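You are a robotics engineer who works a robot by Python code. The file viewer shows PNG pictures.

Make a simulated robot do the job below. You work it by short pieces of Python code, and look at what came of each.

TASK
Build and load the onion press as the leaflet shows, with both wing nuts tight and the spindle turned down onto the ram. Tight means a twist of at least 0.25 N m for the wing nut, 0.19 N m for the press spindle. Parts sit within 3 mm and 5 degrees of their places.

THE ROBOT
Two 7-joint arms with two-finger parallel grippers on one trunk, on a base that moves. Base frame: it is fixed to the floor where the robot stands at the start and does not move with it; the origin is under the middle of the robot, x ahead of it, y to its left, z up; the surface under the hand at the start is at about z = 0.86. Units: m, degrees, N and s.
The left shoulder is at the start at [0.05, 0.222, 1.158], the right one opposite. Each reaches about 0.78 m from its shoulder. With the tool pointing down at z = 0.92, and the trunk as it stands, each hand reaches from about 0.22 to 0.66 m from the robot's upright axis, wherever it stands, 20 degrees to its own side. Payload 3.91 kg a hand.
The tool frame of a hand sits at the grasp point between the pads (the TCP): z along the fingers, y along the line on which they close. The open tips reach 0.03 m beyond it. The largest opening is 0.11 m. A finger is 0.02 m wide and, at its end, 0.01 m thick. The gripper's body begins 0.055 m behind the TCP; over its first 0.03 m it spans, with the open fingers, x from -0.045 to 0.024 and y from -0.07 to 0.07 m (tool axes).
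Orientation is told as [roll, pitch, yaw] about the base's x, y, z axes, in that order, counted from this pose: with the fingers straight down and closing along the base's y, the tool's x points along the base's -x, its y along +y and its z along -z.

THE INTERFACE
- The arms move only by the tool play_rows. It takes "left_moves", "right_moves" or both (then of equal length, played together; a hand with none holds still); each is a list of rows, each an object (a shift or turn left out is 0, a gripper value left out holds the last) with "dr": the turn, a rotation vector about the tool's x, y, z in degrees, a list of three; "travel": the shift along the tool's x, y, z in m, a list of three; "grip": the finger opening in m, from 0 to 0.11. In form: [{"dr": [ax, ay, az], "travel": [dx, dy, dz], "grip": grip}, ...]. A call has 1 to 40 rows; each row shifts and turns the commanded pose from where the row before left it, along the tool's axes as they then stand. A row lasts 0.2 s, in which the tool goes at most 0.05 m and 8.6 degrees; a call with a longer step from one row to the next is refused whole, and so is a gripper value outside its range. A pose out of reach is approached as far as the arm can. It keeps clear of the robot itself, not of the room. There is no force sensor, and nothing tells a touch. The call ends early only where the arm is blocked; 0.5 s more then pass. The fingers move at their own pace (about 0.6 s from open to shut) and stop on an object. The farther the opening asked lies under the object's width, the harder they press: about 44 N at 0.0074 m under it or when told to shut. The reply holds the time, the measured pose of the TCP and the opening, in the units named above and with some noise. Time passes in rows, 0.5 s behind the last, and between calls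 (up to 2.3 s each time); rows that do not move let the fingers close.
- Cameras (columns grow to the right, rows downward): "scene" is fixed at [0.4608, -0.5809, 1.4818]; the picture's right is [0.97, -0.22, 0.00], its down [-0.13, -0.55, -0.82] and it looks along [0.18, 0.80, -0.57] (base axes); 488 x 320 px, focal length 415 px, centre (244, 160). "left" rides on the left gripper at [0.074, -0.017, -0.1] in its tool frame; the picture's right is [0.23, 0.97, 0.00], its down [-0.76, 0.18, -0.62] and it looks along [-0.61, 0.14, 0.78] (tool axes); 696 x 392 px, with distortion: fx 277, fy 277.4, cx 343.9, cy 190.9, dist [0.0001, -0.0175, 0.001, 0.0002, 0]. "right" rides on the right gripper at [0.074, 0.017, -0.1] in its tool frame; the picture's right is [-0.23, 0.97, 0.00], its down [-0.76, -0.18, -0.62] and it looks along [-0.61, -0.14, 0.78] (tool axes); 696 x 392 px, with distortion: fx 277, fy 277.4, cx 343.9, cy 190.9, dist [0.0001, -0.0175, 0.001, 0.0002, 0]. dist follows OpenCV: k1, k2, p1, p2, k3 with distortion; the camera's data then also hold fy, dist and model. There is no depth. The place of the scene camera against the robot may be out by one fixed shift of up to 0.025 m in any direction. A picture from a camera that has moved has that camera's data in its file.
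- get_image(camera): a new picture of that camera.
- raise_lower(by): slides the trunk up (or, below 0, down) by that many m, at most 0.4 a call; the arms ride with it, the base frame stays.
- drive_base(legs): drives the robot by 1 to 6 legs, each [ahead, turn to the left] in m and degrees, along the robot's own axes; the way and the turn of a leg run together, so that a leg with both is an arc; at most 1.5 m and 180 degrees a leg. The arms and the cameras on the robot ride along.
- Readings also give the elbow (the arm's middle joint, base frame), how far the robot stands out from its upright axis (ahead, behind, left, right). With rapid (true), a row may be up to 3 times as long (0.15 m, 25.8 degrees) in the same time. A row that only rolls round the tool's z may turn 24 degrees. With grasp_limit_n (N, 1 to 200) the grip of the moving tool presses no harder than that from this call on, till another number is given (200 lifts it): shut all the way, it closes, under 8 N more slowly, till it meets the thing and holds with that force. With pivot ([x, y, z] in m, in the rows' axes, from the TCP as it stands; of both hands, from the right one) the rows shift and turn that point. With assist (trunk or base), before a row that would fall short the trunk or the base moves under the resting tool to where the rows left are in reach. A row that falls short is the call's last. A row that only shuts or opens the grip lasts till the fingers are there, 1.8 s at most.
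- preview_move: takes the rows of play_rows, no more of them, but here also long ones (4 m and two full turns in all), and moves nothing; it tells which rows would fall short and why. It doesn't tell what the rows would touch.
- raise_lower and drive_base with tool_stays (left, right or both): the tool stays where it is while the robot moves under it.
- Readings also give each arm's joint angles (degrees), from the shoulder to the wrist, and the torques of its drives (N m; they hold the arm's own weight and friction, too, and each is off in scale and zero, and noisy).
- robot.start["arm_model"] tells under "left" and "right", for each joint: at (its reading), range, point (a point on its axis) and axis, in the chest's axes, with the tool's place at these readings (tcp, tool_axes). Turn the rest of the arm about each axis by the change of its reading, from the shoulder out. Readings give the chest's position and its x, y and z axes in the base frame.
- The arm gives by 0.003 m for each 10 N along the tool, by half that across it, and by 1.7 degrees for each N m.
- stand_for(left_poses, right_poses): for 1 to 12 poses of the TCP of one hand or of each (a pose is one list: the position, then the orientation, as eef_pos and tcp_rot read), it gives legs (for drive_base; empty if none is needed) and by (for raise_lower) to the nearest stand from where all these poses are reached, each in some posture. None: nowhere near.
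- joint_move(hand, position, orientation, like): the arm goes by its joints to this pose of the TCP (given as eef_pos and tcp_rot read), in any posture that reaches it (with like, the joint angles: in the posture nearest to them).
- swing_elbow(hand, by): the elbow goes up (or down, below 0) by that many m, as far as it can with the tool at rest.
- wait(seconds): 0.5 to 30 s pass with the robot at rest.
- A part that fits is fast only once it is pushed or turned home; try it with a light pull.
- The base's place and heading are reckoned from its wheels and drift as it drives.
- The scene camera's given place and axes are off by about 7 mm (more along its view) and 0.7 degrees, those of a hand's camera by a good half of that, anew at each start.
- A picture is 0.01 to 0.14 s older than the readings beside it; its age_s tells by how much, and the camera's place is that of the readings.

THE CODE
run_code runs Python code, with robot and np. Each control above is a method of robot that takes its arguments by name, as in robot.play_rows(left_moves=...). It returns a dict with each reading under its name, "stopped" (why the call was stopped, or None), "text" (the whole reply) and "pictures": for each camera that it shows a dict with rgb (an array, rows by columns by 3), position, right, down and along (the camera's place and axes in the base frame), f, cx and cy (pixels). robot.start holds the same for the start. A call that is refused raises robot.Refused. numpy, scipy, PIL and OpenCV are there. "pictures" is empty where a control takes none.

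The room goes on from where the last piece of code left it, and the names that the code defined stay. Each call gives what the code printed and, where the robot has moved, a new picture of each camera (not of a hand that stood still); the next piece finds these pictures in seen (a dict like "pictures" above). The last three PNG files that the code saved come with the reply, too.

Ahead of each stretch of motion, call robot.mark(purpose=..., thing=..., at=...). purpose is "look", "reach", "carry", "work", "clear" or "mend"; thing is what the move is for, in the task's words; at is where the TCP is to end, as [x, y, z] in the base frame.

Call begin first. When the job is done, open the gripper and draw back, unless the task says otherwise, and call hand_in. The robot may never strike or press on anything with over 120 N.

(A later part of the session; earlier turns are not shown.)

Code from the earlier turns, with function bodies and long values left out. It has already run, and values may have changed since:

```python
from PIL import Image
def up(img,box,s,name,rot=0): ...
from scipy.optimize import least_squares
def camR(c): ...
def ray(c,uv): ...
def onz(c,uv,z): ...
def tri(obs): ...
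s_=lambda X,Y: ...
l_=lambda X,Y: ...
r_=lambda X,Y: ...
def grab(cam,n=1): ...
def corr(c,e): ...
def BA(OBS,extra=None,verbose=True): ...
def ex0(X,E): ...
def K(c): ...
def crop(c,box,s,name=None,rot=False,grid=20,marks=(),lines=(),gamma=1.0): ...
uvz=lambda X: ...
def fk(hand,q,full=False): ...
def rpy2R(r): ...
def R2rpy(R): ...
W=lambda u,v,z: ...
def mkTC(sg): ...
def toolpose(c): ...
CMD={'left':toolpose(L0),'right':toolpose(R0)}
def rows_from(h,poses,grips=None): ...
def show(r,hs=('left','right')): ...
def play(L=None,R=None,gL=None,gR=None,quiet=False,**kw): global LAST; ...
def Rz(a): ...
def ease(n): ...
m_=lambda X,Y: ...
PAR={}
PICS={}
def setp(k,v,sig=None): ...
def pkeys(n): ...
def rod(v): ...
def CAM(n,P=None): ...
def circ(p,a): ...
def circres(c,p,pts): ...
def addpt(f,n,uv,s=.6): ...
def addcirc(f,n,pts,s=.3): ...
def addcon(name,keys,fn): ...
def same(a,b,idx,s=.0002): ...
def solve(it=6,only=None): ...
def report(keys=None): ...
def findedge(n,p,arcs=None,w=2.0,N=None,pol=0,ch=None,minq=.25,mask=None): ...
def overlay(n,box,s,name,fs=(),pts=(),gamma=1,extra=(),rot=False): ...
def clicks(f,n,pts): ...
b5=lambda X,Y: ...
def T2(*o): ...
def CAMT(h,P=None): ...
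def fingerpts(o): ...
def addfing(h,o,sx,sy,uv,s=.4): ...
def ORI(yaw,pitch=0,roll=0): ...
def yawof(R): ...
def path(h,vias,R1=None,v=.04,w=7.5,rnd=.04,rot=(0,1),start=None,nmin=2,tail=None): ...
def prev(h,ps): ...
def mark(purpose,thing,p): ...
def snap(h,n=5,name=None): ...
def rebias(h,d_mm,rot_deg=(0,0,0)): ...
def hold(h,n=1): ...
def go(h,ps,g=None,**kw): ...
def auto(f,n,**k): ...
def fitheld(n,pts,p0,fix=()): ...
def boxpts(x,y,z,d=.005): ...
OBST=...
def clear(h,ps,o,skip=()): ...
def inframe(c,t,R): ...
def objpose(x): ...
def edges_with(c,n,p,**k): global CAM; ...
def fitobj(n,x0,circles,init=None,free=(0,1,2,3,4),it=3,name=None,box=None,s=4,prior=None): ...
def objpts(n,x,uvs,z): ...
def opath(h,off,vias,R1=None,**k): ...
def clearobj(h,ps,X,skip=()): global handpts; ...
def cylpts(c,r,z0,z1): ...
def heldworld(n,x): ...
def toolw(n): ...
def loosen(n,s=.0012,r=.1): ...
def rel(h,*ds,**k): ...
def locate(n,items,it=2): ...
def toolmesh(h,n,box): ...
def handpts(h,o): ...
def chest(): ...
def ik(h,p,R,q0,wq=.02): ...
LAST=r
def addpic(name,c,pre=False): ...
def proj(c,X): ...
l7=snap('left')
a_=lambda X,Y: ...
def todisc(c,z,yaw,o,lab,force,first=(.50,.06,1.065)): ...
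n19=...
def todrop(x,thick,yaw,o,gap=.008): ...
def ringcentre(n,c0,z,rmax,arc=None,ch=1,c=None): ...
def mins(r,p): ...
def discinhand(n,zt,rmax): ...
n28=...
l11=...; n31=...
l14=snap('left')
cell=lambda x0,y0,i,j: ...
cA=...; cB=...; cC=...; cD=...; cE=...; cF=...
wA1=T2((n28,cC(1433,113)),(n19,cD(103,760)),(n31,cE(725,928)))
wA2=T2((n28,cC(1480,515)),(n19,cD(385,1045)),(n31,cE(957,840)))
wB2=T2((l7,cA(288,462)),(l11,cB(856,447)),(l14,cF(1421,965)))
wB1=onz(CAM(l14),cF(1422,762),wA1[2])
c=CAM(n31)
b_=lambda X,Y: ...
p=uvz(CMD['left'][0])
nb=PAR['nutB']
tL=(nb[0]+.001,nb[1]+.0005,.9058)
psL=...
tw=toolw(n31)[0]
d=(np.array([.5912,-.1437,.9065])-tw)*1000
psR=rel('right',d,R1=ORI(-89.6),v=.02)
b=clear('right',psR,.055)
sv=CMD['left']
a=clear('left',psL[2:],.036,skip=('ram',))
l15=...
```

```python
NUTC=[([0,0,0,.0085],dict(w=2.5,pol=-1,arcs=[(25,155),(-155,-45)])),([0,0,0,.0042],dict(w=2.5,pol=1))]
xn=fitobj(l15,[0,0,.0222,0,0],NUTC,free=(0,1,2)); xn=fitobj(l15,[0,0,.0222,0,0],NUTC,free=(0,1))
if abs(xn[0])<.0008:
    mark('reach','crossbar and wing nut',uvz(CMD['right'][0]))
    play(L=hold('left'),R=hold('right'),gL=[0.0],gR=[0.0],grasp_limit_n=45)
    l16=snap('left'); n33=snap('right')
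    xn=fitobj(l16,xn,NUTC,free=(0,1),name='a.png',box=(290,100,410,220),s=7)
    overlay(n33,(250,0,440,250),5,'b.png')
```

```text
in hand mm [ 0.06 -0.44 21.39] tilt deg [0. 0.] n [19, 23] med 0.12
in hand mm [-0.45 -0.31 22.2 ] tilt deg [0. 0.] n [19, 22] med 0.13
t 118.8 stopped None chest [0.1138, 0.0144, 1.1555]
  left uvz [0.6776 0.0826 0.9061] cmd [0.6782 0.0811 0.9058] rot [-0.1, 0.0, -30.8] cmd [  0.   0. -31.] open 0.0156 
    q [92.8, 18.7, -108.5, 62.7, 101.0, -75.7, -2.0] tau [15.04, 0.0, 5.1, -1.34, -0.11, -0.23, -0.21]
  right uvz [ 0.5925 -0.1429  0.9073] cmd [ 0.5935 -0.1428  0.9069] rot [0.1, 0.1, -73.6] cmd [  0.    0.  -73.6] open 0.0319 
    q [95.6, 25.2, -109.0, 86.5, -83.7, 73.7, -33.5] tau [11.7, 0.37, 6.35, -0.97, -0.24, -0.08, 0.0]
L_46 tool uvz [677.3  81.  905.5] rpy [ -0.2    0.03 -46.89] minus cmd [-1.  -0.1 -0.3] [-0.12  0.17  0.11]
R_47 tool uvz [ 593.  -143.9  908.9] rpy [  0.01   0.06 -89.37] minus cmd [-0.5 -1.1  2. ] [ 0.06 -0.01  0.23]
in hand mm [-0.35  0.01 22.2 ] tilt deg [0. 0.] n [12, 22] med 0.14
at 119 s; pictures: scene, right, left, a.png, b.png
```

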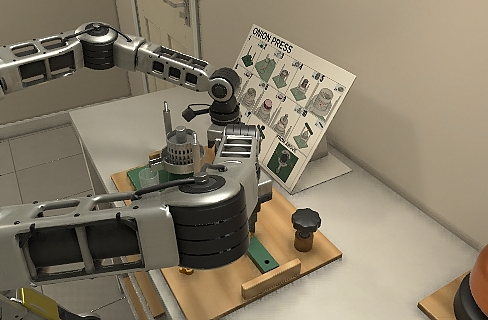

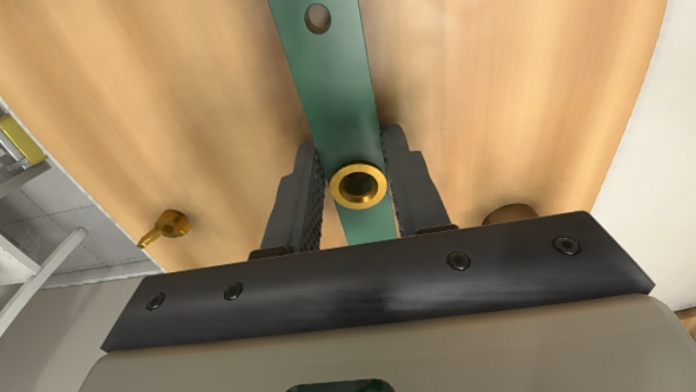

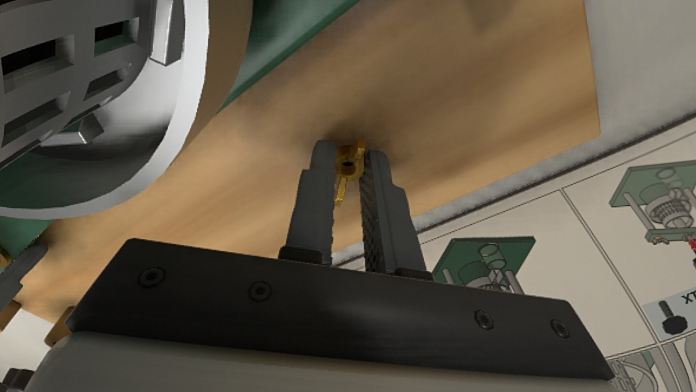

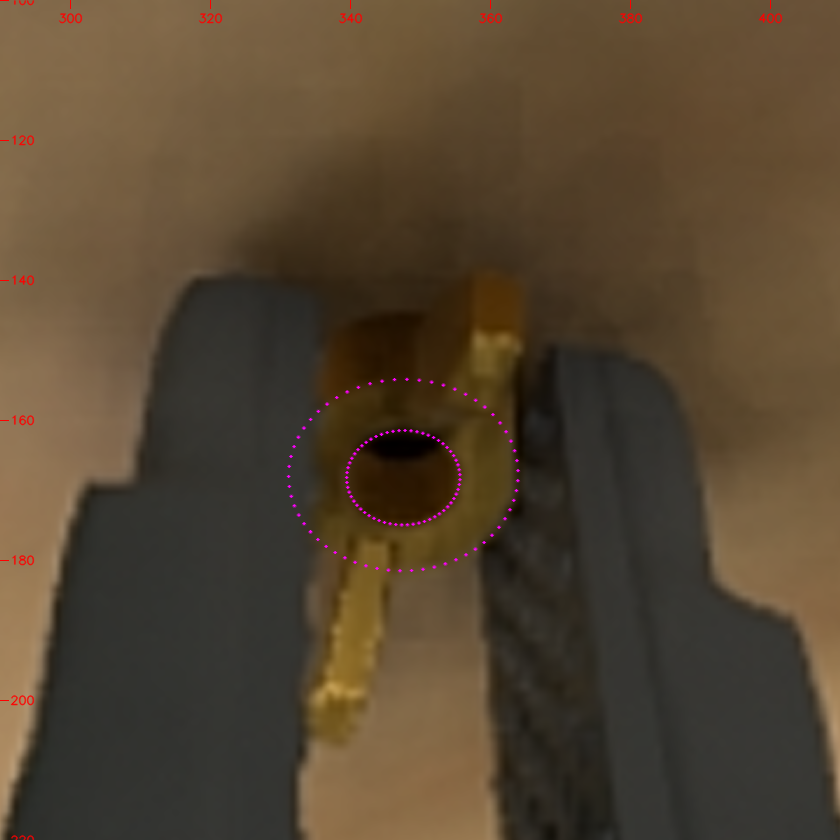

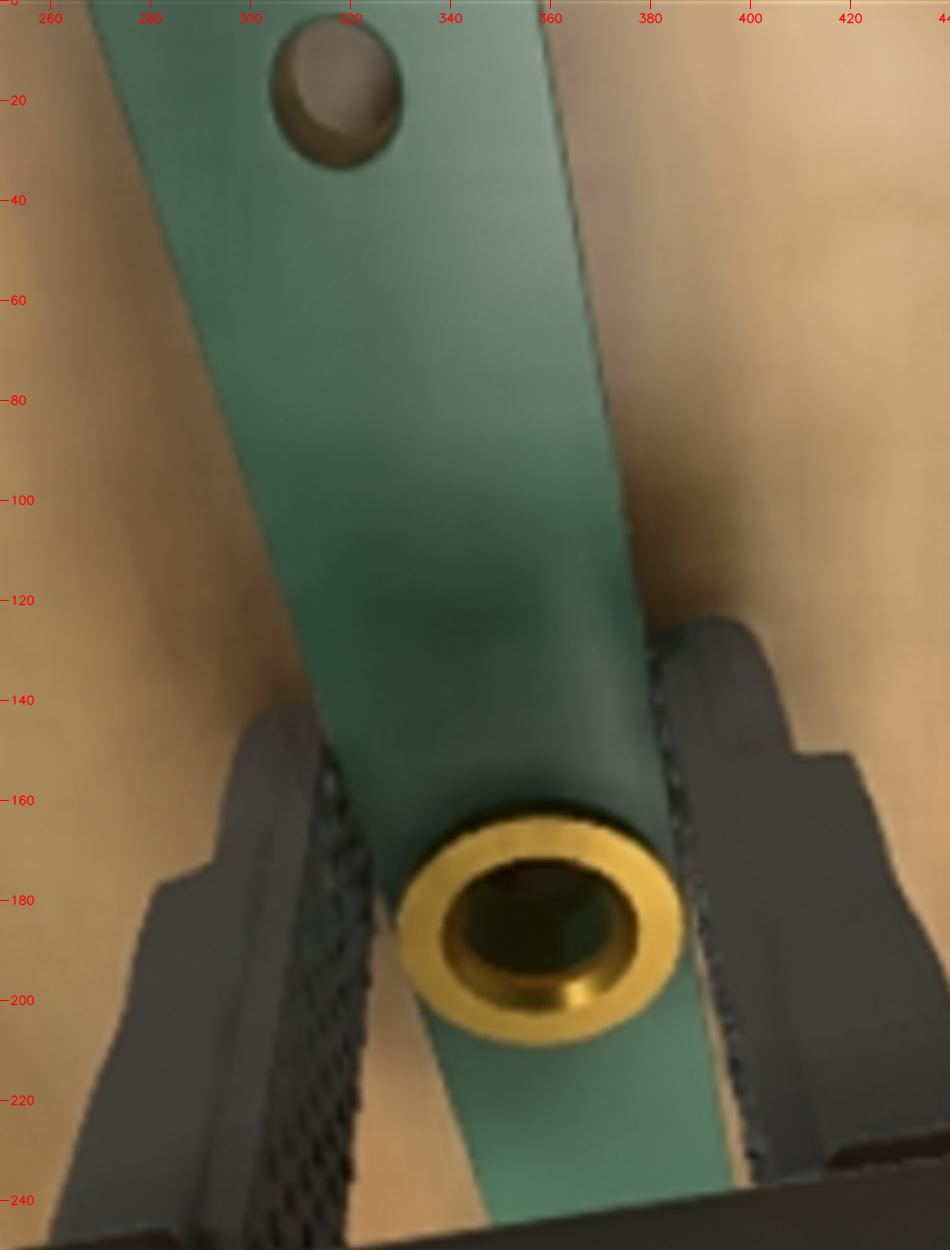

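```python
def barinhand(n,x0=(-.015,0,.0125),name=None):
    x=fitobj(n,list(x0)+[0,0],[([0,0,0,.015],dict(w=3,pol=-1,ch=[.7,.3,-.6]))],free=(0,1,2))
    c=inframe(CAMT('right'),*objpose(x)); p=np.array([-.078,0,-.005,.0049])
    p[:2]=onz(c,(317.5,19),p[2])[:2]
    for i in range(2):
        e=edges_with(c,n,p,w=3,pol=1,ch=[-.2,.9,.3])
        def f(y): return circres(c,np.r_[y[0],y[1],p[2],y[2]],e)
        s=least_squares(f,p[[0,1,3]],x_scale=.001,loss='soft_l1',f_scale=.3); p[[0,1,3]]=s.x
    print('hole from bush',np.round(p*1000,2),'angle',np.degrees(np.arctan2(-p[1],-p[0])).round(2),len(e))
    return x,p
xB,hB_=barinhand(n33)
pL,pR=PAR['tipL'][:3],PAR['tipR'][:3]; MID=(pL+pR)/2; ANG=np.degrees(np.arctan2(*(pL-pR)[[1,0]]))-90; print(MID,ANG,np.linalg.norm(pL-pR))
yaw=-90+ANG-np.degrees(np.arctan2(-hB_[1],-hB_[0])); print(yaw)
p=uvz(CMD['right'][0]+CMD['right'][1]@xB[:3])
psR=opath('right',xB[:3],[(p[0],p[1],1.12),(MID[0],MID[1],1.12),(MID[0],MID[1],1.083)],ORI(yaw),rnd=[.05,.03],v=.035,tail=4.5)
barX=boxpts((xB[0]-.095,xB[0]+.095),(-.016,.016),(xB[2]+.005,xB[2]+.021))
p=uvz(CMD['left'][0])
psL=path('left',[(p[0]+.006,p[1],1.0),(.68,.2,1.06),(.60,.36,1.11)],ORI(100),rnd=[.03,.08],rot=(.3,1))
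a=clear('right',psR,.032); b=clearobj('right',psR,barX); c=clear('left',psL,.016); print(len(psR),len(psL))
prev('right',psR); prev('left',psL)
print([round(np.linalg.norm(x[0]-y[0]),3) for x,y in zip(hold('right',6)+psR,psL)])
```

```text
in hand mm [-14.81   0.    14.1 ] tilt deg [0. 0.] n [79] med 0.12
hole from bush [-77.66  -0.01  -5.     5.04] angle 0.01 42
[0.5645 0.0737 1.0547] 0.34300548786094964 0.1561721394061423
-89.66455000930586
clear {'postR': (35, 'cam'), 'knob': (38, 'body')}
clear {'postL': (6, 'held'), 'postR': (6, 'held'), 'ram': (35, 'held')}
clear {'postL': (21, 'cam'), 'ped': (30, 'body'), 'bask': (11, 'cam'), 'ram': (35, 'cam'), 'pan': (4, 'body')}
18 32
preview 18 every row is in reach
preview 32 every row is in reach
[np.float64(0.239), np.float64(0.24), np.float64(0.24), np.float64(0.242), np.float64(0.245), np.float64(0.248), np.float64(0.252), np.float64(0.256), np.float64(0.261), np.float64(0.267), np.float64(0.277), np.float64(0.29), np.float64(0.305), np.float64(0.316), np.float64(0.307), np.float64(0.288), np.float64(0.269), np.float64(0.249), np.float64(0.23), np.float64(0.211), np.float64(0.197), np.float64(0.194), np.float64(0.2), np.float64(0.209)]
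at 119 s; pictures: scene
```

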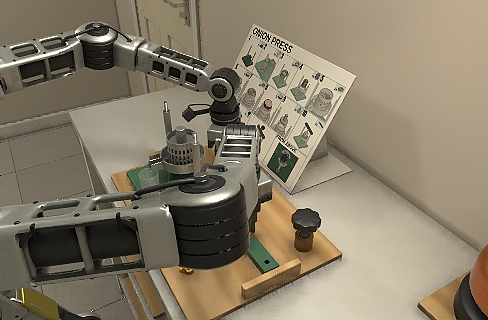

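```python
from scipy.spatial import cKDTree
def gap(psL,psR,oL=.05,oR=.05):
    A=np.concatenate(list(handpts('left',oL).values()))[::3]; B=np.concatenate(list(handpts('right',oR).values()))[::3]; out=[]
    n=max(len(psL),len(psR)); psL=list(psL)+[psL[-1]]*(n-len(psL)); psR=list(psR)+[psR[-1]]*(n-len(psR))
    for (p,R),(q,S) in zip(psL,psR): out.append(cKDTree(A@R.T+p).query(B@S.T+q)[0].min())
    print('gap between hands',round(min(out)*1000)); return min(out)
psL=path('left',[(p[0]+.006,p[1],1.0),(.675,.22,1.06),(.60,.35,1.11)],ORI(25),rnd=[.03,.08],rot=(.3,1))
psR2=hold('right',4)+psR
c=clear('left',psL,.016); g=gap(psL,psR2); print(len(psL))
if g>.05 and prev('left',psL):
    mark('carry','crossbar',uvz(psR[-1][0])-[0,0,.03]); play(L=psL,R=psR2)
    n34=snap('right'); l17=snap('left'); loosen(n34,.0012)
    xB2,hB2=barinhand(n34,xB[:3])
    overlay(n34,(180,0,520,250),4,'a.png',['pan2','b2','tipL','shL'])
```

```text
clear {'postL': (21, 'cam'), 'ped': (31, 'body'), 'bask': (11, 'cam'), 'ram': (35, 'cam'), 'pan': (4, 'body')}
gap between hands 68
18
preview 18 every row is in reach
t 124.4 stopped None chest [0.1154, 0.0152, 1.1587]
  left uvz [0.5991 0.3509 1.1088] cmd [0.6  0.35 1.11] rot [0.3, 0.4, 41.0] cmd [ 0.  0. 41.] open 0.0156 
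    q [121.9, 59.2, -109.8, 80.6, 104.4, -100.8, 47.5] tau [10.19, -4.72, 6.85, -0.81, -0.05, -0.19, -0.24]
  right uvz [0.5642 0.0895 1.0976] cmd [0.5644 0.0885 1.0971] rot [0.1, 0.2, -73.6] cmd [  0.    0.  -73.7] open 0.0319 
    q [112.3, -14.3, -97.3, 53.0, -65.1, 92.9, -26.5] tau [12.98, 4.23, 5.68, -2.99, -0.26, -0.02, 0.06]
R_48 tool uvz [ 564.    88.2 1097.5] rpy [  0.07   0.08 -89.4 ] minus cmd [-0.4 -0.4  0.4] [ 0.08 -0.07  0.27]
L_49 tool uvz [ 599.6  350.8 1107.4] rpy [ 0.25  0.23 24.88] minus cmd [-0.4  0.8 -2.6] [ 0.13  0.32 -0.12]
in hand mm [-14.8    0.02  14.06] tilt deg [0. 0.] n [72] med 0.11
hole from bush [-77.53  -0.    -5.     4.95] angle 0.0 44
at 124 s; pictures: scene, right, left, a.png
```

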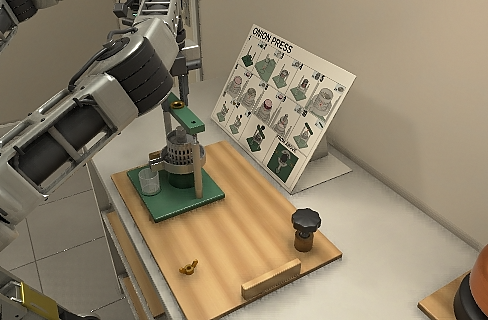

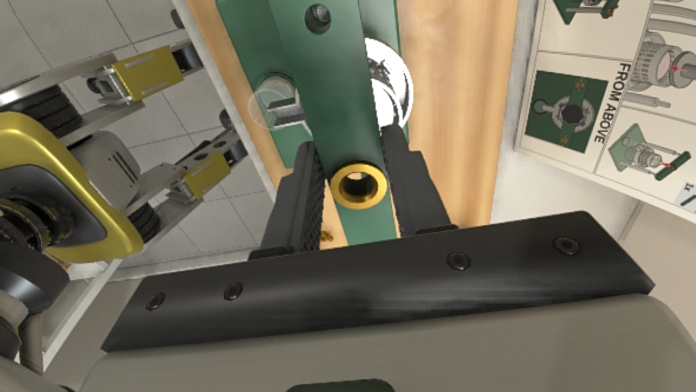

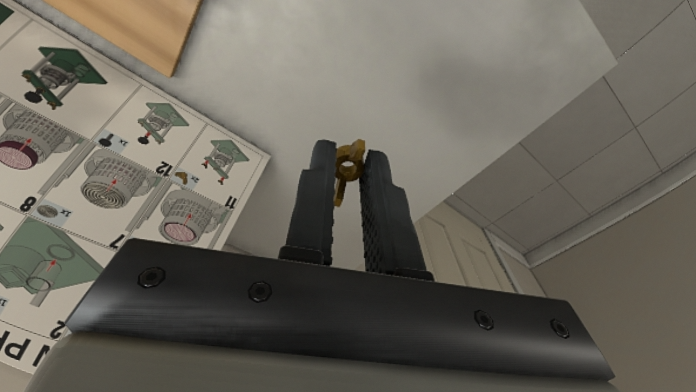

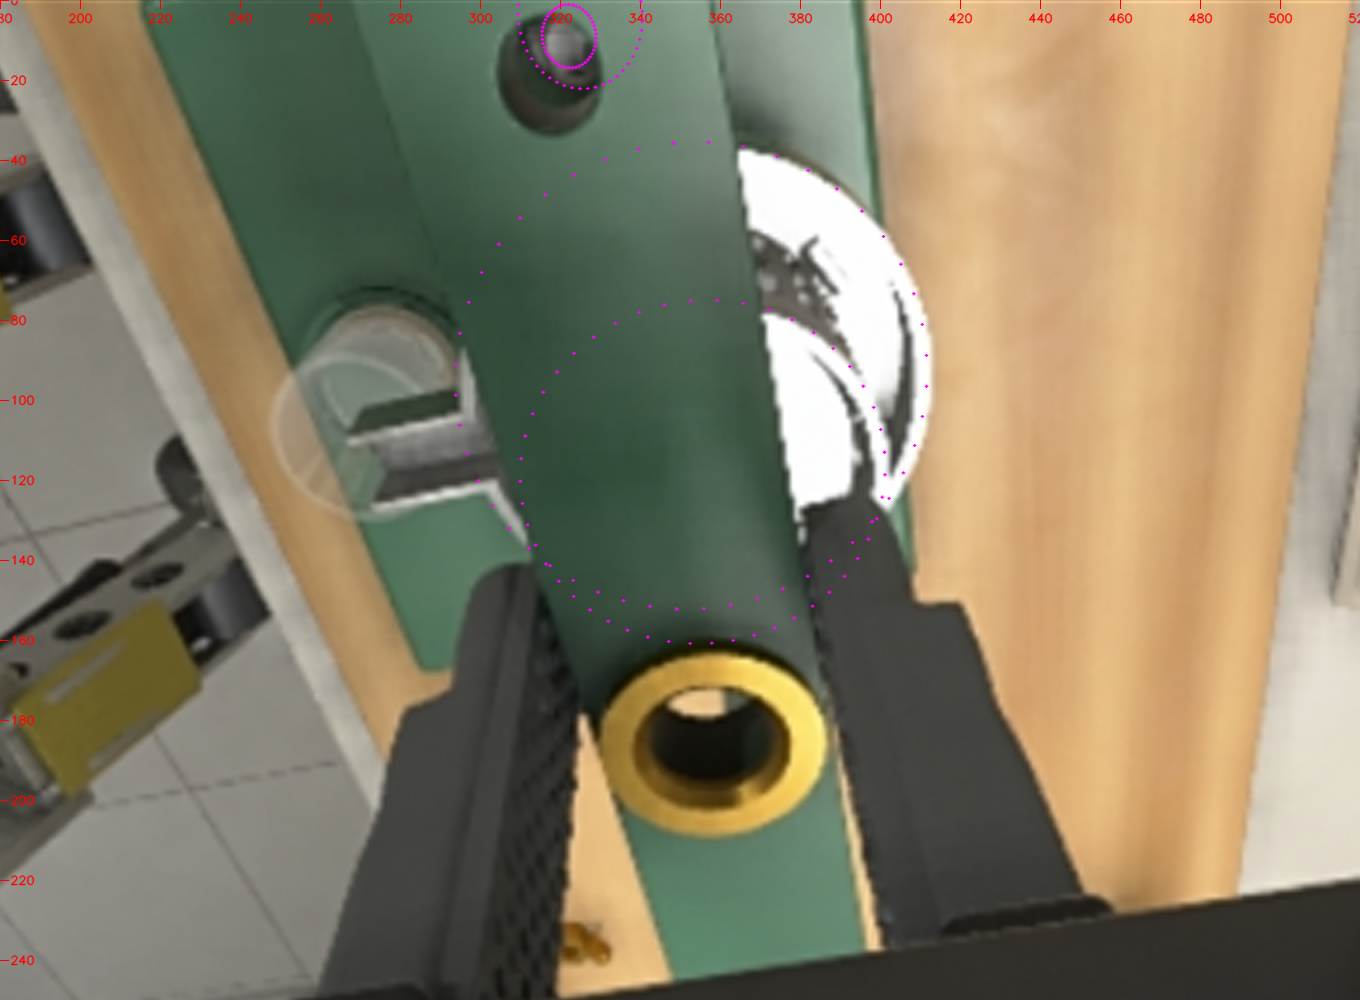

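```python
overlay(n34,(295,0,345,45),16,'a.png',['tipL'],gamma=.7)
addpt('bNR',n34,(180+423/4,673/4),1.)
locate(n34,[('pan2',dict(w=2,pol=-1,arcs=[(-110,-20)])),('b2i',dict(w=1.5,pol=1,arcs=[(-100,-55)])),('tipL',dict(w=2,pol=-1))],2)
def holes(n,x):
    t,R=heldworld(n,x); return t+R@[-.078,0,-.021],t+R@[.078,0,-.021],t
a,b,t=holes(n34,xB); print((a-pL)*1000,(b-pR)*1000)
overlay(n34,(295,0,345,45),16,'b.png',['tipL'],gamma=.7)
```

```text
p_R_48 [-0.2 -0.9  0.5] [-0.02 -0.09 -0.11] sd [0.2 0.4 0.5] [0.07 0.07 0.09]
[-1.0409  0.0691  6.7093] [-0.2442  0.248   6.7417]
at 124 s; pictures: a.png, b.png
```

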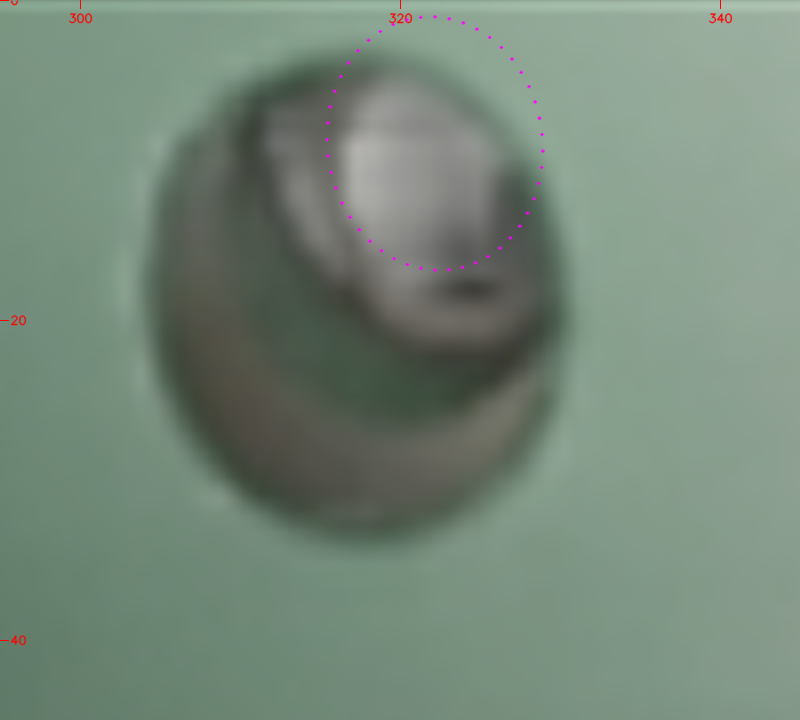

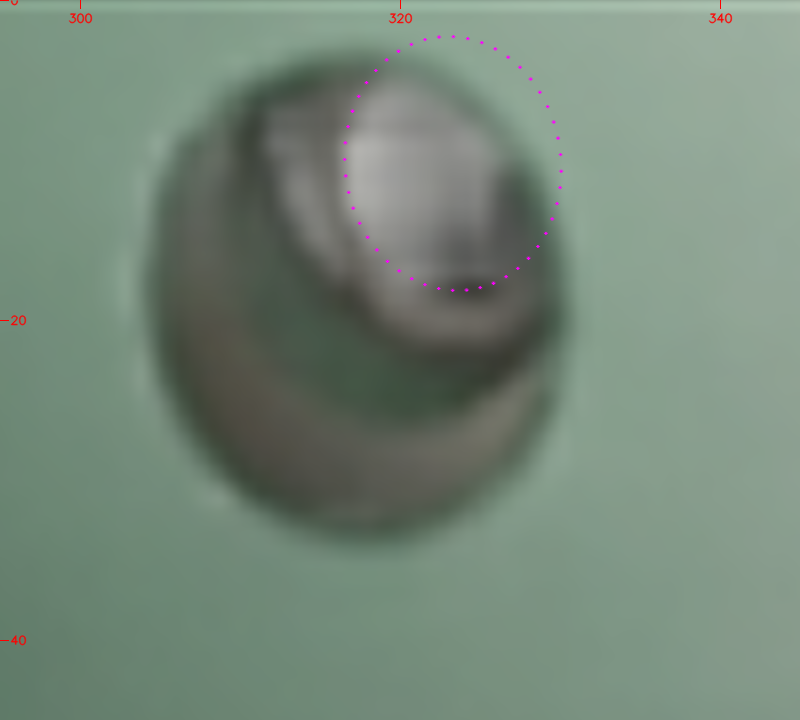

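```python
ps=rel('right',(.6,0,-3),(.6,0,-11.5),R1=ORI(yaw-.25),v=.005,rnd=.002,rot=(0,.3))
go('right',ps); n35=snap('right',3); loosen(n35,.0012); xB3,hB3=barinhand(n35,xB[:3])
overlay(n35,(295,0,345,45),12,'a.png',['tipL'],gamma=.7)
```

```text
t 125.5 stopped None chest [0.1154, 0.0137, 1.1599]
  right uvz [0.5656 0.09   1.0853] cmd [0.565  0.0885 1.0856] rot [0.0, -0.2, -74.0] cmd [  0.    0.  -73.9] open 0.0319 
    q [111.1, -14.4, -98.2, 53.8, -65.8, 91.7, -25.6] tau [13.04, 3.89, 5.8, -3.59, -0.29, 0.07, -0.01]
R_50 tool uvz [ 564.7   88.6 1085.6] rpy [  0.13  -0.2  -89.92] minus cmd [-0.3  0.1  0. ] [-0.2  -0.13 -0.01]
in hand mm [-14.77   0.01  14.01] tilt deg [0. 0.] n [72] med 0.11
hole from bush [-77.45  -0.08  -5.     4.87] angle 0.06 43
at 126 s; pictures: scene, right, a.png
```

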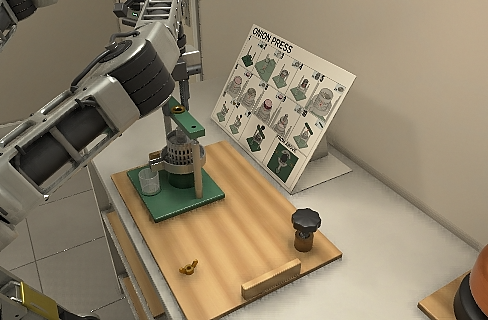

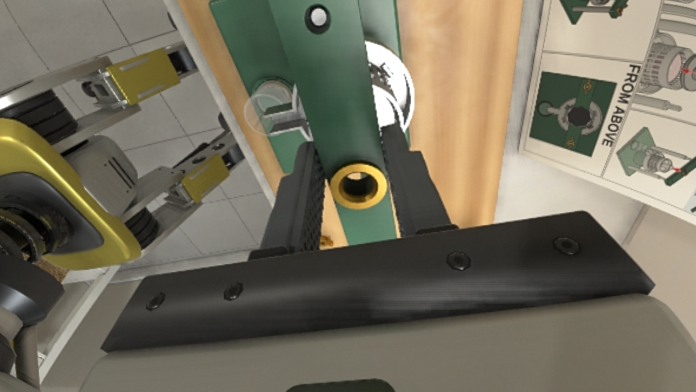

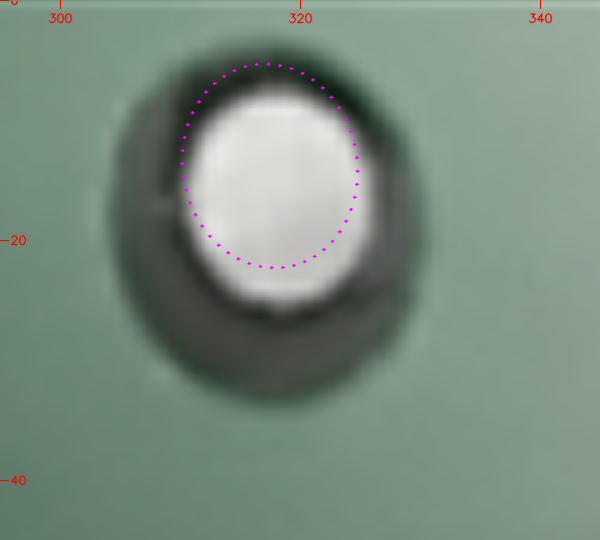

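```python
ps=rel('right',(0,-.3,-20),v=.006)
go('right',ps); n36=snap('right',3); loosen(n36,.0012); xB4,hB4=barinhand(n36,xB[:3])
auto('tipL',n36,w=4,pol=-1)
locate(n36,[('pan2',dict(w=2,pol=-1,arcs=[(-110,-30)])),('tipL',dict(w=3,pol=-1))],2)
a,b,t=holes(n36,xB4); print(a,b,t)
s5=snap('scene',2); crop(PICS[s5],(130,70,230,200),7,'a.png')
```

```text
t 126.8 stopped None chest [0.1154, 0.0136, 1.1599]
  right uvz [0.5655 0.0904 1.0659] cmd [0.565  0.0882 1.0656] rot [0.0, -0.1, -74.0] cmd [  0.    0.  -73.9] open 0.0319 
    q [109.3, -13.7, -99.3, 55.9, -66.9, 89.4, -24.6] tau [12.98, 3.26, 6.05, -3.56, -0.23, 0.13, 0.06]
R_51 tool uvz [ 564.7   88.9 1065.5] rpy [  0.1   -0.06 -89.89] minus cmd [-0.3  0.7 -0. ] [-0.06 -0.1   0.03]
in hand mm [-14.85  -0.    14.13] tilt deg [0. 0.] n [72] med 0.12
hole from bush [-77.43  -0.26  -5.     5.2 ] angle 0.19 43
p_R_51 [-0.3 -0.7  0.4] [-0.11 -0.06  0.02] sd [0.2 0.3 0.4] [0.07 0.07 0.1 ]
[0.5643 0.1522 1.0297] [ 0.5644 -0.0038  1.0301] [0.5643 0.0742 1.0509]
at 127 s; pictures: scene, right, a.png
```

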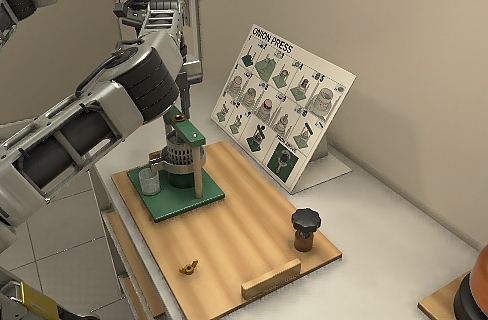

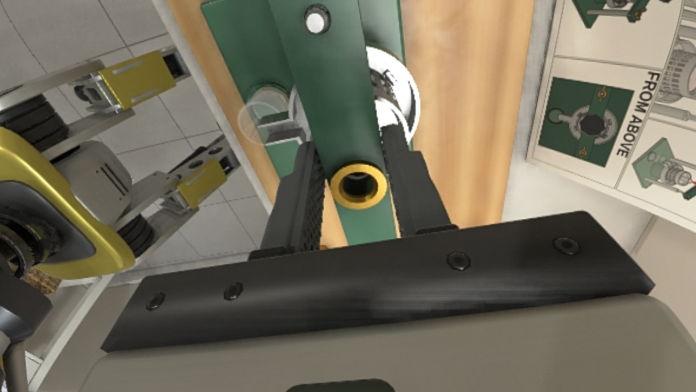

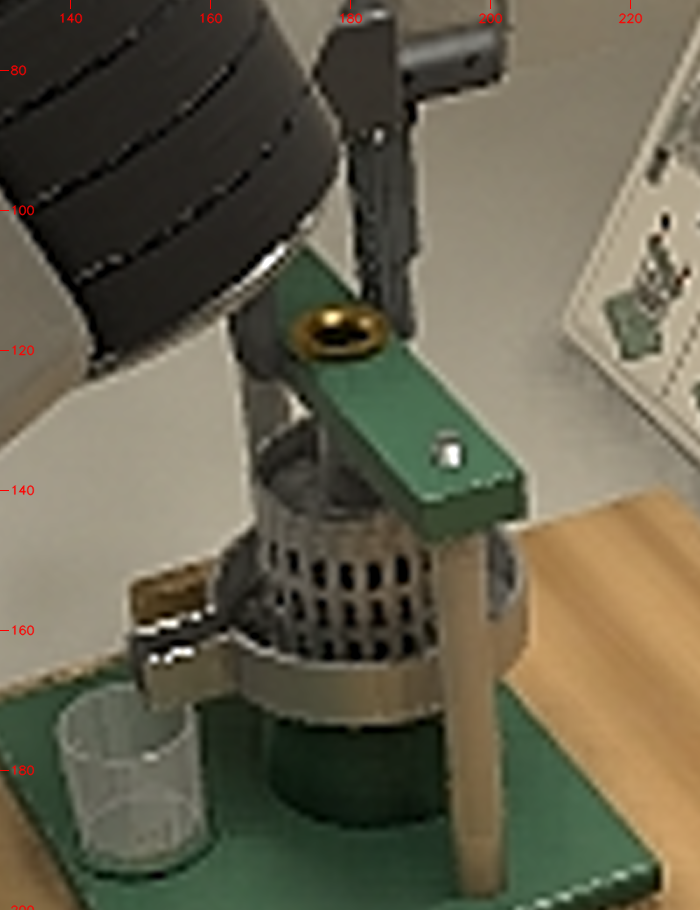

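```python
go('right',rel('right',(0,0,-1.5),nmin=1)); n37=snap('right',3); loosen(n37,.0012); xB5,hB5=barinhand(n37,xB[:3])
locate(n37,[('pan2',dict(w=2,pol=-1,arcs=[(-110,-30)])),('tipL',dict(w=3,pol=-1))],2)
print(holes(n37,xB5))
```

```text
t 127.2 stopped None chest [0.1153, 0.0137, 1.1599]
  right uvz [0.5655 0.0903 1.0658] cmd [0.565  0.0882 1.0641] rot [0.0, -0.1, -74.0] cmd [  0.    0.  -73.9] open 0.0319 
    q [109.3, -13.6, -99.2, 56.0, -66.9, 89.4, -24.6] tau [12.36, 3.51, 5.62, -2.79, -0.25, 0.37, 0.03]
R_53 tool uvz [ 564.7   88.8 1065.5] rpy [  0.1   -0.02 -89.89] minus cmd [-0.2  0.5  1.4] [-0.02 -0.1   0.02]
in hand mm [-14.85   0.01  14.14] tilt deg [0. 0.] n [72] med 0.12
hole from bush [-77.48  -0.24  -5.     5.17] angle 0.18 41
p_R_53 [-0.4 -0.7  0.3] [-0.1  -0.06  0.02] sd [0.2 0.3 0.4] [0.07 0.07 0.1 ]
(array([0.5643, 0.1521, 1.0297]), array([ 0.5644, -0.0039,  1.03  ]), array([0.5643, 0.0742, 1.0508]))
at 127 s; pictures: scene
```

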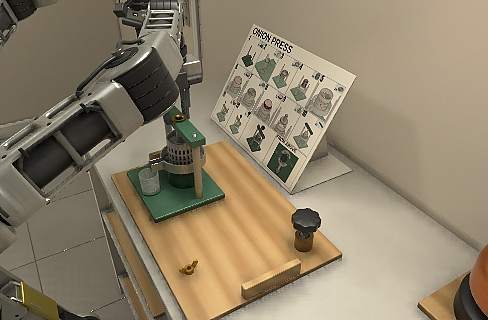

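```python
for i,v_ in enumerate(np.arange(-.01,.16,.02)): OBST['bar%d'%i]=(.5644,v_,1.051 if abs(v_-.074)<.02 else 1.047,.018)
p=uvz(CMD['right'][0]); na=PAR['nutA']; tR=(na[0],na[1],.9058)
psR=path('right',[(p[0],p[1],1.12),(.49,.02,1.12),(na[0],na[1],1.04),tR],ORI(9),rnd=[.02,.06,.08],rot=(.1,.8),tail=4.5)
xn=fitobj(l17,xn,NUTC,free=(0,1,2)); xn=fitobj(l17,np.r_[xn[:2],.0218,0,0],NUTC,free=(0,1))
psL=opath('left',xn[:3],[(pL[0],pL[1],1.10),(pL[0],pL[1],pL[2]+.0045+.010)],ORI(103),rnd=.03,rot=(0,.85))
a=clear('right',psR,.055); b=clear('left',psL,.016); print(len(psR),len(psL))
psR2=hold('right')+psR; psL2=hold('left',len(psR2)-len(psL))+psL; g=gap(psL2,psR2)
if min(a,b)>.004 and g>.04 and prev('right',psR) and prev('left',psL):
    mark('carry','wing nut',uvz(psL[-1][0])-[0,0,.005]); play(L=psL2,R=psR2,gR=[.055]+[None]*8+[.036]*(len(psR)-8))
    print([l for l in LAST['text'].split('\n') if 'allow' in l])
    l18=snap('left'); n38=snap('right'); loosen(l18,.0012)
    overlay(l18,(280,60,420,220),6,'a.png',['tipL'],gamma=.8)
    xa=fitobj(n38,[0,0,.0218,0,0],[([0,0,0,.0085],dict(w=4,pol=-1,arcs=[(25,155),(-155,-25)])),([0,0,0,.0042],dict(w=4,pol=1))],free=(0,1),name='b.png',box=(290,100,410,220),s=6)
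```

```text
in hand mm [ 4.75 -1.21 17.59] tilt deg [0. 0.] n [3, 9] med 0.23
in hand mm [ 4.64 -0.88 21.8 ] tilt deg [0. 0.] n [12, 6] med 0.88
clear {'bask': (31, 'finger'), 'ram': (19, 'finger'), 'bar0': (36, 'finger'), 'bar1': (37, 'finger'), 'bar2': (37, 'finger'), 'bar3': (21, 'finger'), 'bar4': (10, 'finger'), 'bar5': (9, 'finger'), 'bar6': (11, 'finger'), 'bar7': (24, 'finger')}
clear {'postL': (5, 'finger'), 'bar5': (38, 'finger'), 'bar6': (22, 'finger'), 'bar7': (14, 'finger'), 'bar8': (14, 'finger')}
23 16
gap between hands 87
preview 23 every row is in reach
preview 16 left hand would fall short: row 10, 11, 12, 13, 14 (row 10: the arm would meet the other arm; short by 0.018 m and 7.0 degrees; the last pose is in reach with the trunk moved by -0.1 m; with assist the robot looks for a place from which the rows are in reach)
at 127 s; pictures: scene
```

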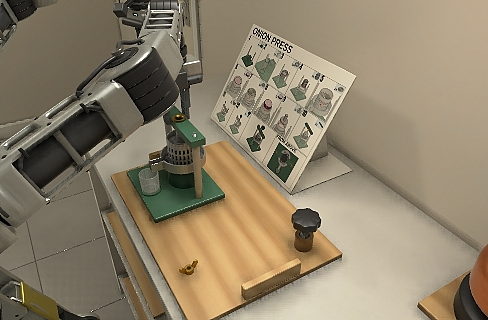

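```python
xn=fitobj(l16,[0,0,.0218,0,0],NUTC,free=(0,1))
Image.fromarray(np.hstack([crop(PICS[n],(315,130,385,215),9,None,grid=10,gamma=.7) for n in(l16,l17)])).save('a.png')
psL=opath('left',xn[:3],[(pL[0],pL[1],1.10),(pL[0],pL[1],pL[2]+.0045+.010)],ORI(103),rnd=.03,rot=(0,.85))
psL2=hold('left',len(psR2)-len(psL))+psL; g=gap(psL2,psR2)
print(robot.preview_move(left_moves=rows_from('left',psL2),right_moves=rows_from('right',psR2))['text'])
```

```text
in hand mm [-0.09 -0.08 21.8 ] tilt deg [0. 0.] n [12, 23] med 0.14
gap between hands 87
every row is in reach
at 127 s; pictures: scene, a.png
```

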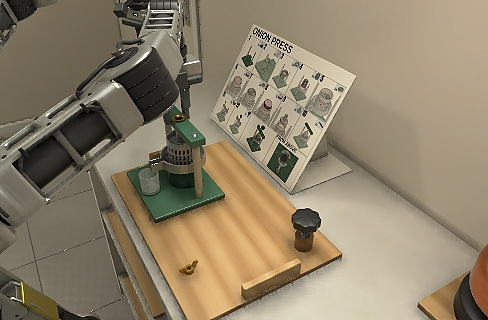

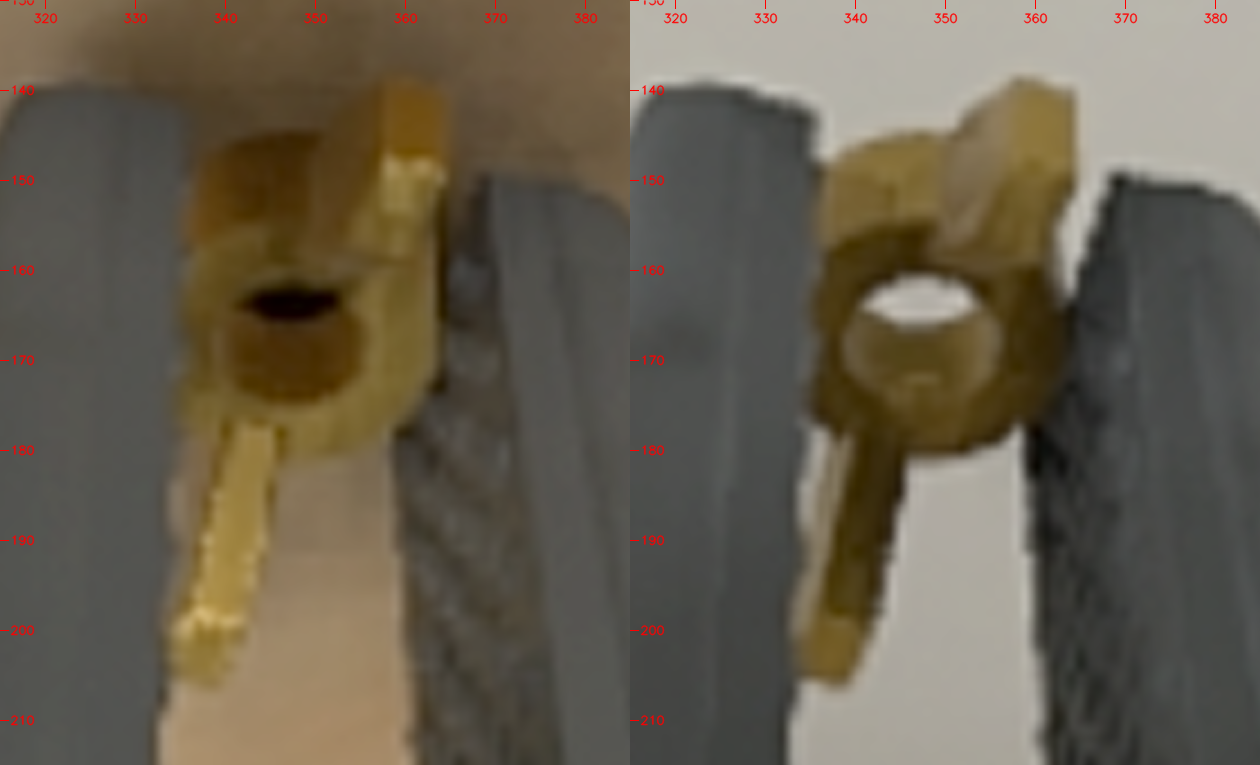

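```python
mark('carry','wing nut',uvz(psL[-1][0])-[0,0,.005]); play(L=psL2,R=psR2,gR=[.055]+[None]*8+[.036]*(len(psR)-8))
print([l for l in LAST['text'].split('\n') if 'allow' in l])
l18=snap('left'); n38=snap('right'); loosen(l18,.0012)
overlay(l18,(280,60,420,220),6,'a.png',['tipL'],gamma=.8)
xa=fitobj(n38,[0,0,.0218,0,0],[([0,0,0,.0085],dict(w=4,pol=-1,arcs=[(25,155),(-155,-25)])),([0,0,0,.0042],dict(w=4,pol=1))],free=(0,1),name='b.png',box=(290,100,410,220),s=6)
```

```text
t 132.6 stopped None chest [0.1139, 0.0142, 1.166]
  left uvz [0.5641 0.1521 1.0916] cmd [0.564  0.1517 1.0911] rot [0.2, 0.2, 118.9] cmd [  0.   0. 119.] open 0.0156 
    q [123.8, 41.8, -113.4, 99.5, 114.6, -86.5, 157.3] tau [11.39, -2.25, 5.7, -1.94, -0.08, -0.09, -0.21]
  right uvz [ 0.465  -0.1726  0.9063] cmd [ 0.4649 -0.1726  0.9058] rot [0.1, 0.1, 25.0] cmd [ 0.  0. 25.] open 0.0359 
    q [87.3, 43.0, -101.5, 120.4, -98.5, 79.4, -113.1] tau [8.76, -0.46, 5.5, 0.41, -0.17, 0.0, 0.0]
["left joints allow a turn about the tool's z of: [330.0, -30.0]", "right joints allow a turn about the tool's z of: [290.0, -60.0]"]
L_54 tool uvz [ 562.7  152.5 1089.8] rpy [  0.23   0.18 102.79] minus cmd [-1.3  0.8 -1.3] [-0.23  0.18 -0.21]
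R_55 tool uvz [ 463.9 -171.   906.4] rpy [0.15 0.1  8.98] minus cmd [-1.   1.6  0.6] [ 0.14  0.12 -0.02]
in hand mm [ 0.15 -0.75 21.8 ] tilt deg [0. 0.] n [22, 23] med 0.12
at 133 s; pictures: scene, right, left, a.png, b.png
```

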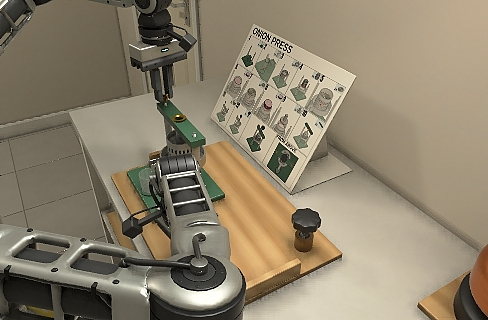

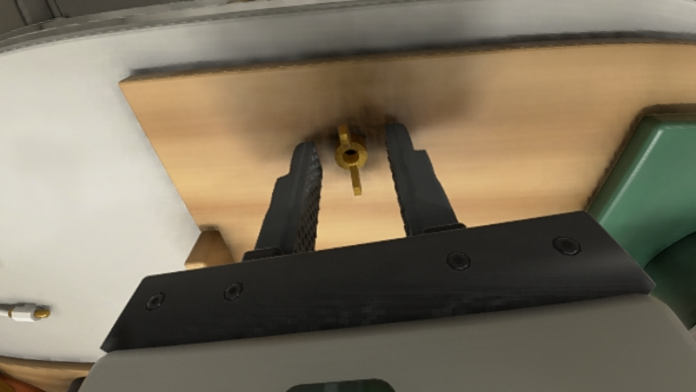

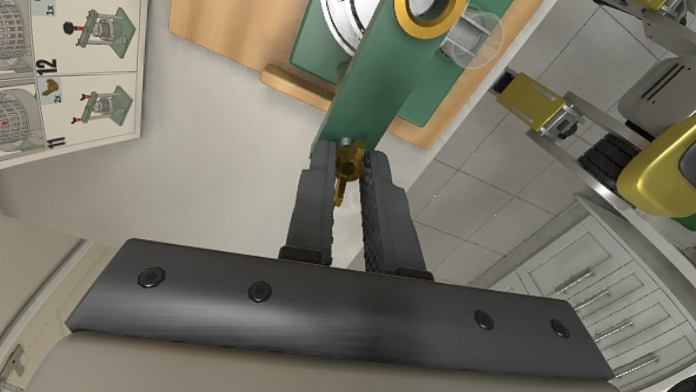

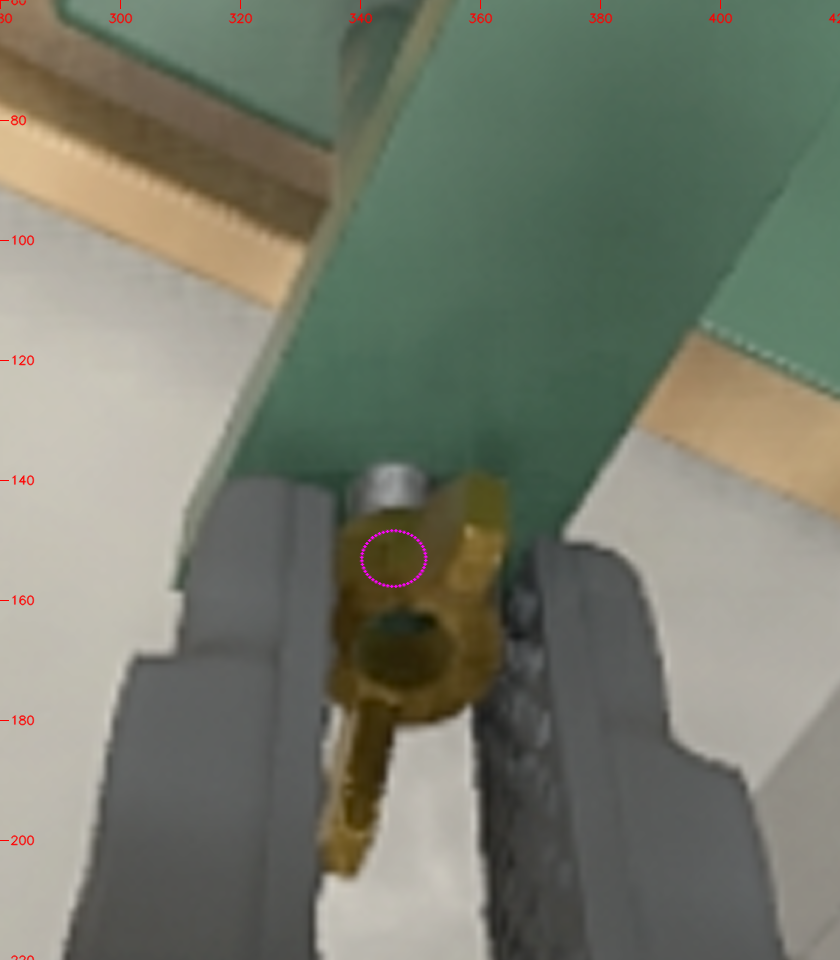

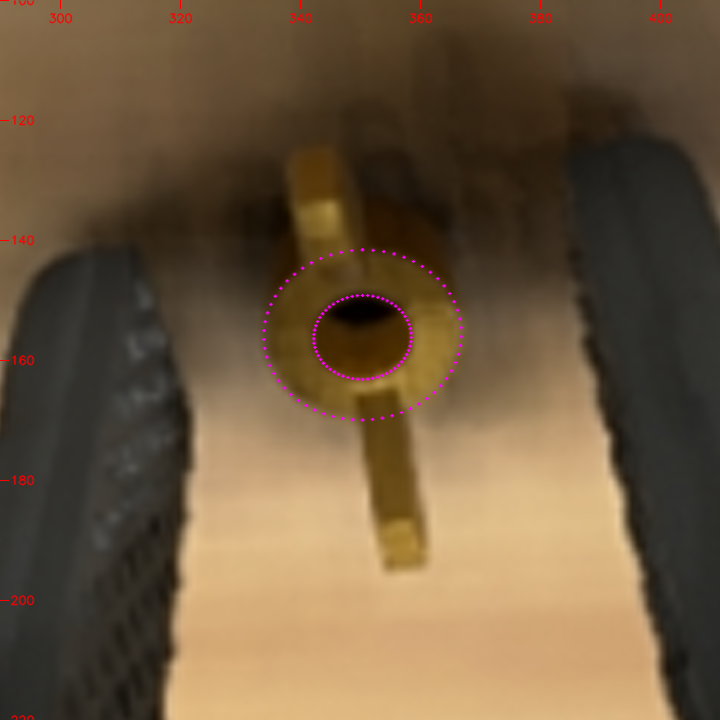

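```python
setp('bush2',[.5643,.0742,1.0508,.015]); same('bush2','bush',[3])
for n in(n36,n37): auto('bush2',n,w=3,pol=-1,ch=[.7,.3,-.6])
solve(2)
for it in range(3):
    auto('bush2',l18,w=5-1.5*it,pol=-1,ch=[.7,.3,-.6]); solve(3,only={'p_'+l18})
auto('pan2',l18,w=2.5,pol=-1,arcs=[(60,130)]); addpt('bFL',l18,(280+55/6,60+17/6),1.5); solve(3,only={'p_'+l18})
report(['bush2','p_'+l18]); c_=heldworld(l18,xn)[0]; print((c_-PAR['tipL'][:3])*1000)
pL=PAR['tipL'][:3]
overlay(l18,(280,0,480,170),6,'a.png',['bush2','pan2'],gamma=.8)
overlay(l18,(325,125,375,185),14,'b.png',[[pL[0],pL[1],1.0468,.004],[pL[0],pL[1],1.0535,.004]],gamma=.7)
```

```text
bush2 [ 564.4   74.4 1051.4   15. ] sd [0.3 1.3 2.3 0.2] R_51:0.23 R_53:0.25 L_54:0.38
p_L_54 [-0.7  0.8  0.7] [-0.   -0.03 -0.  ] sd [0.3 0.5 0.8] [0.1 0.1 0.1]
[-1.1172  2.0683 13.1429]
at 133 s; pictures: a.png, b.png
```

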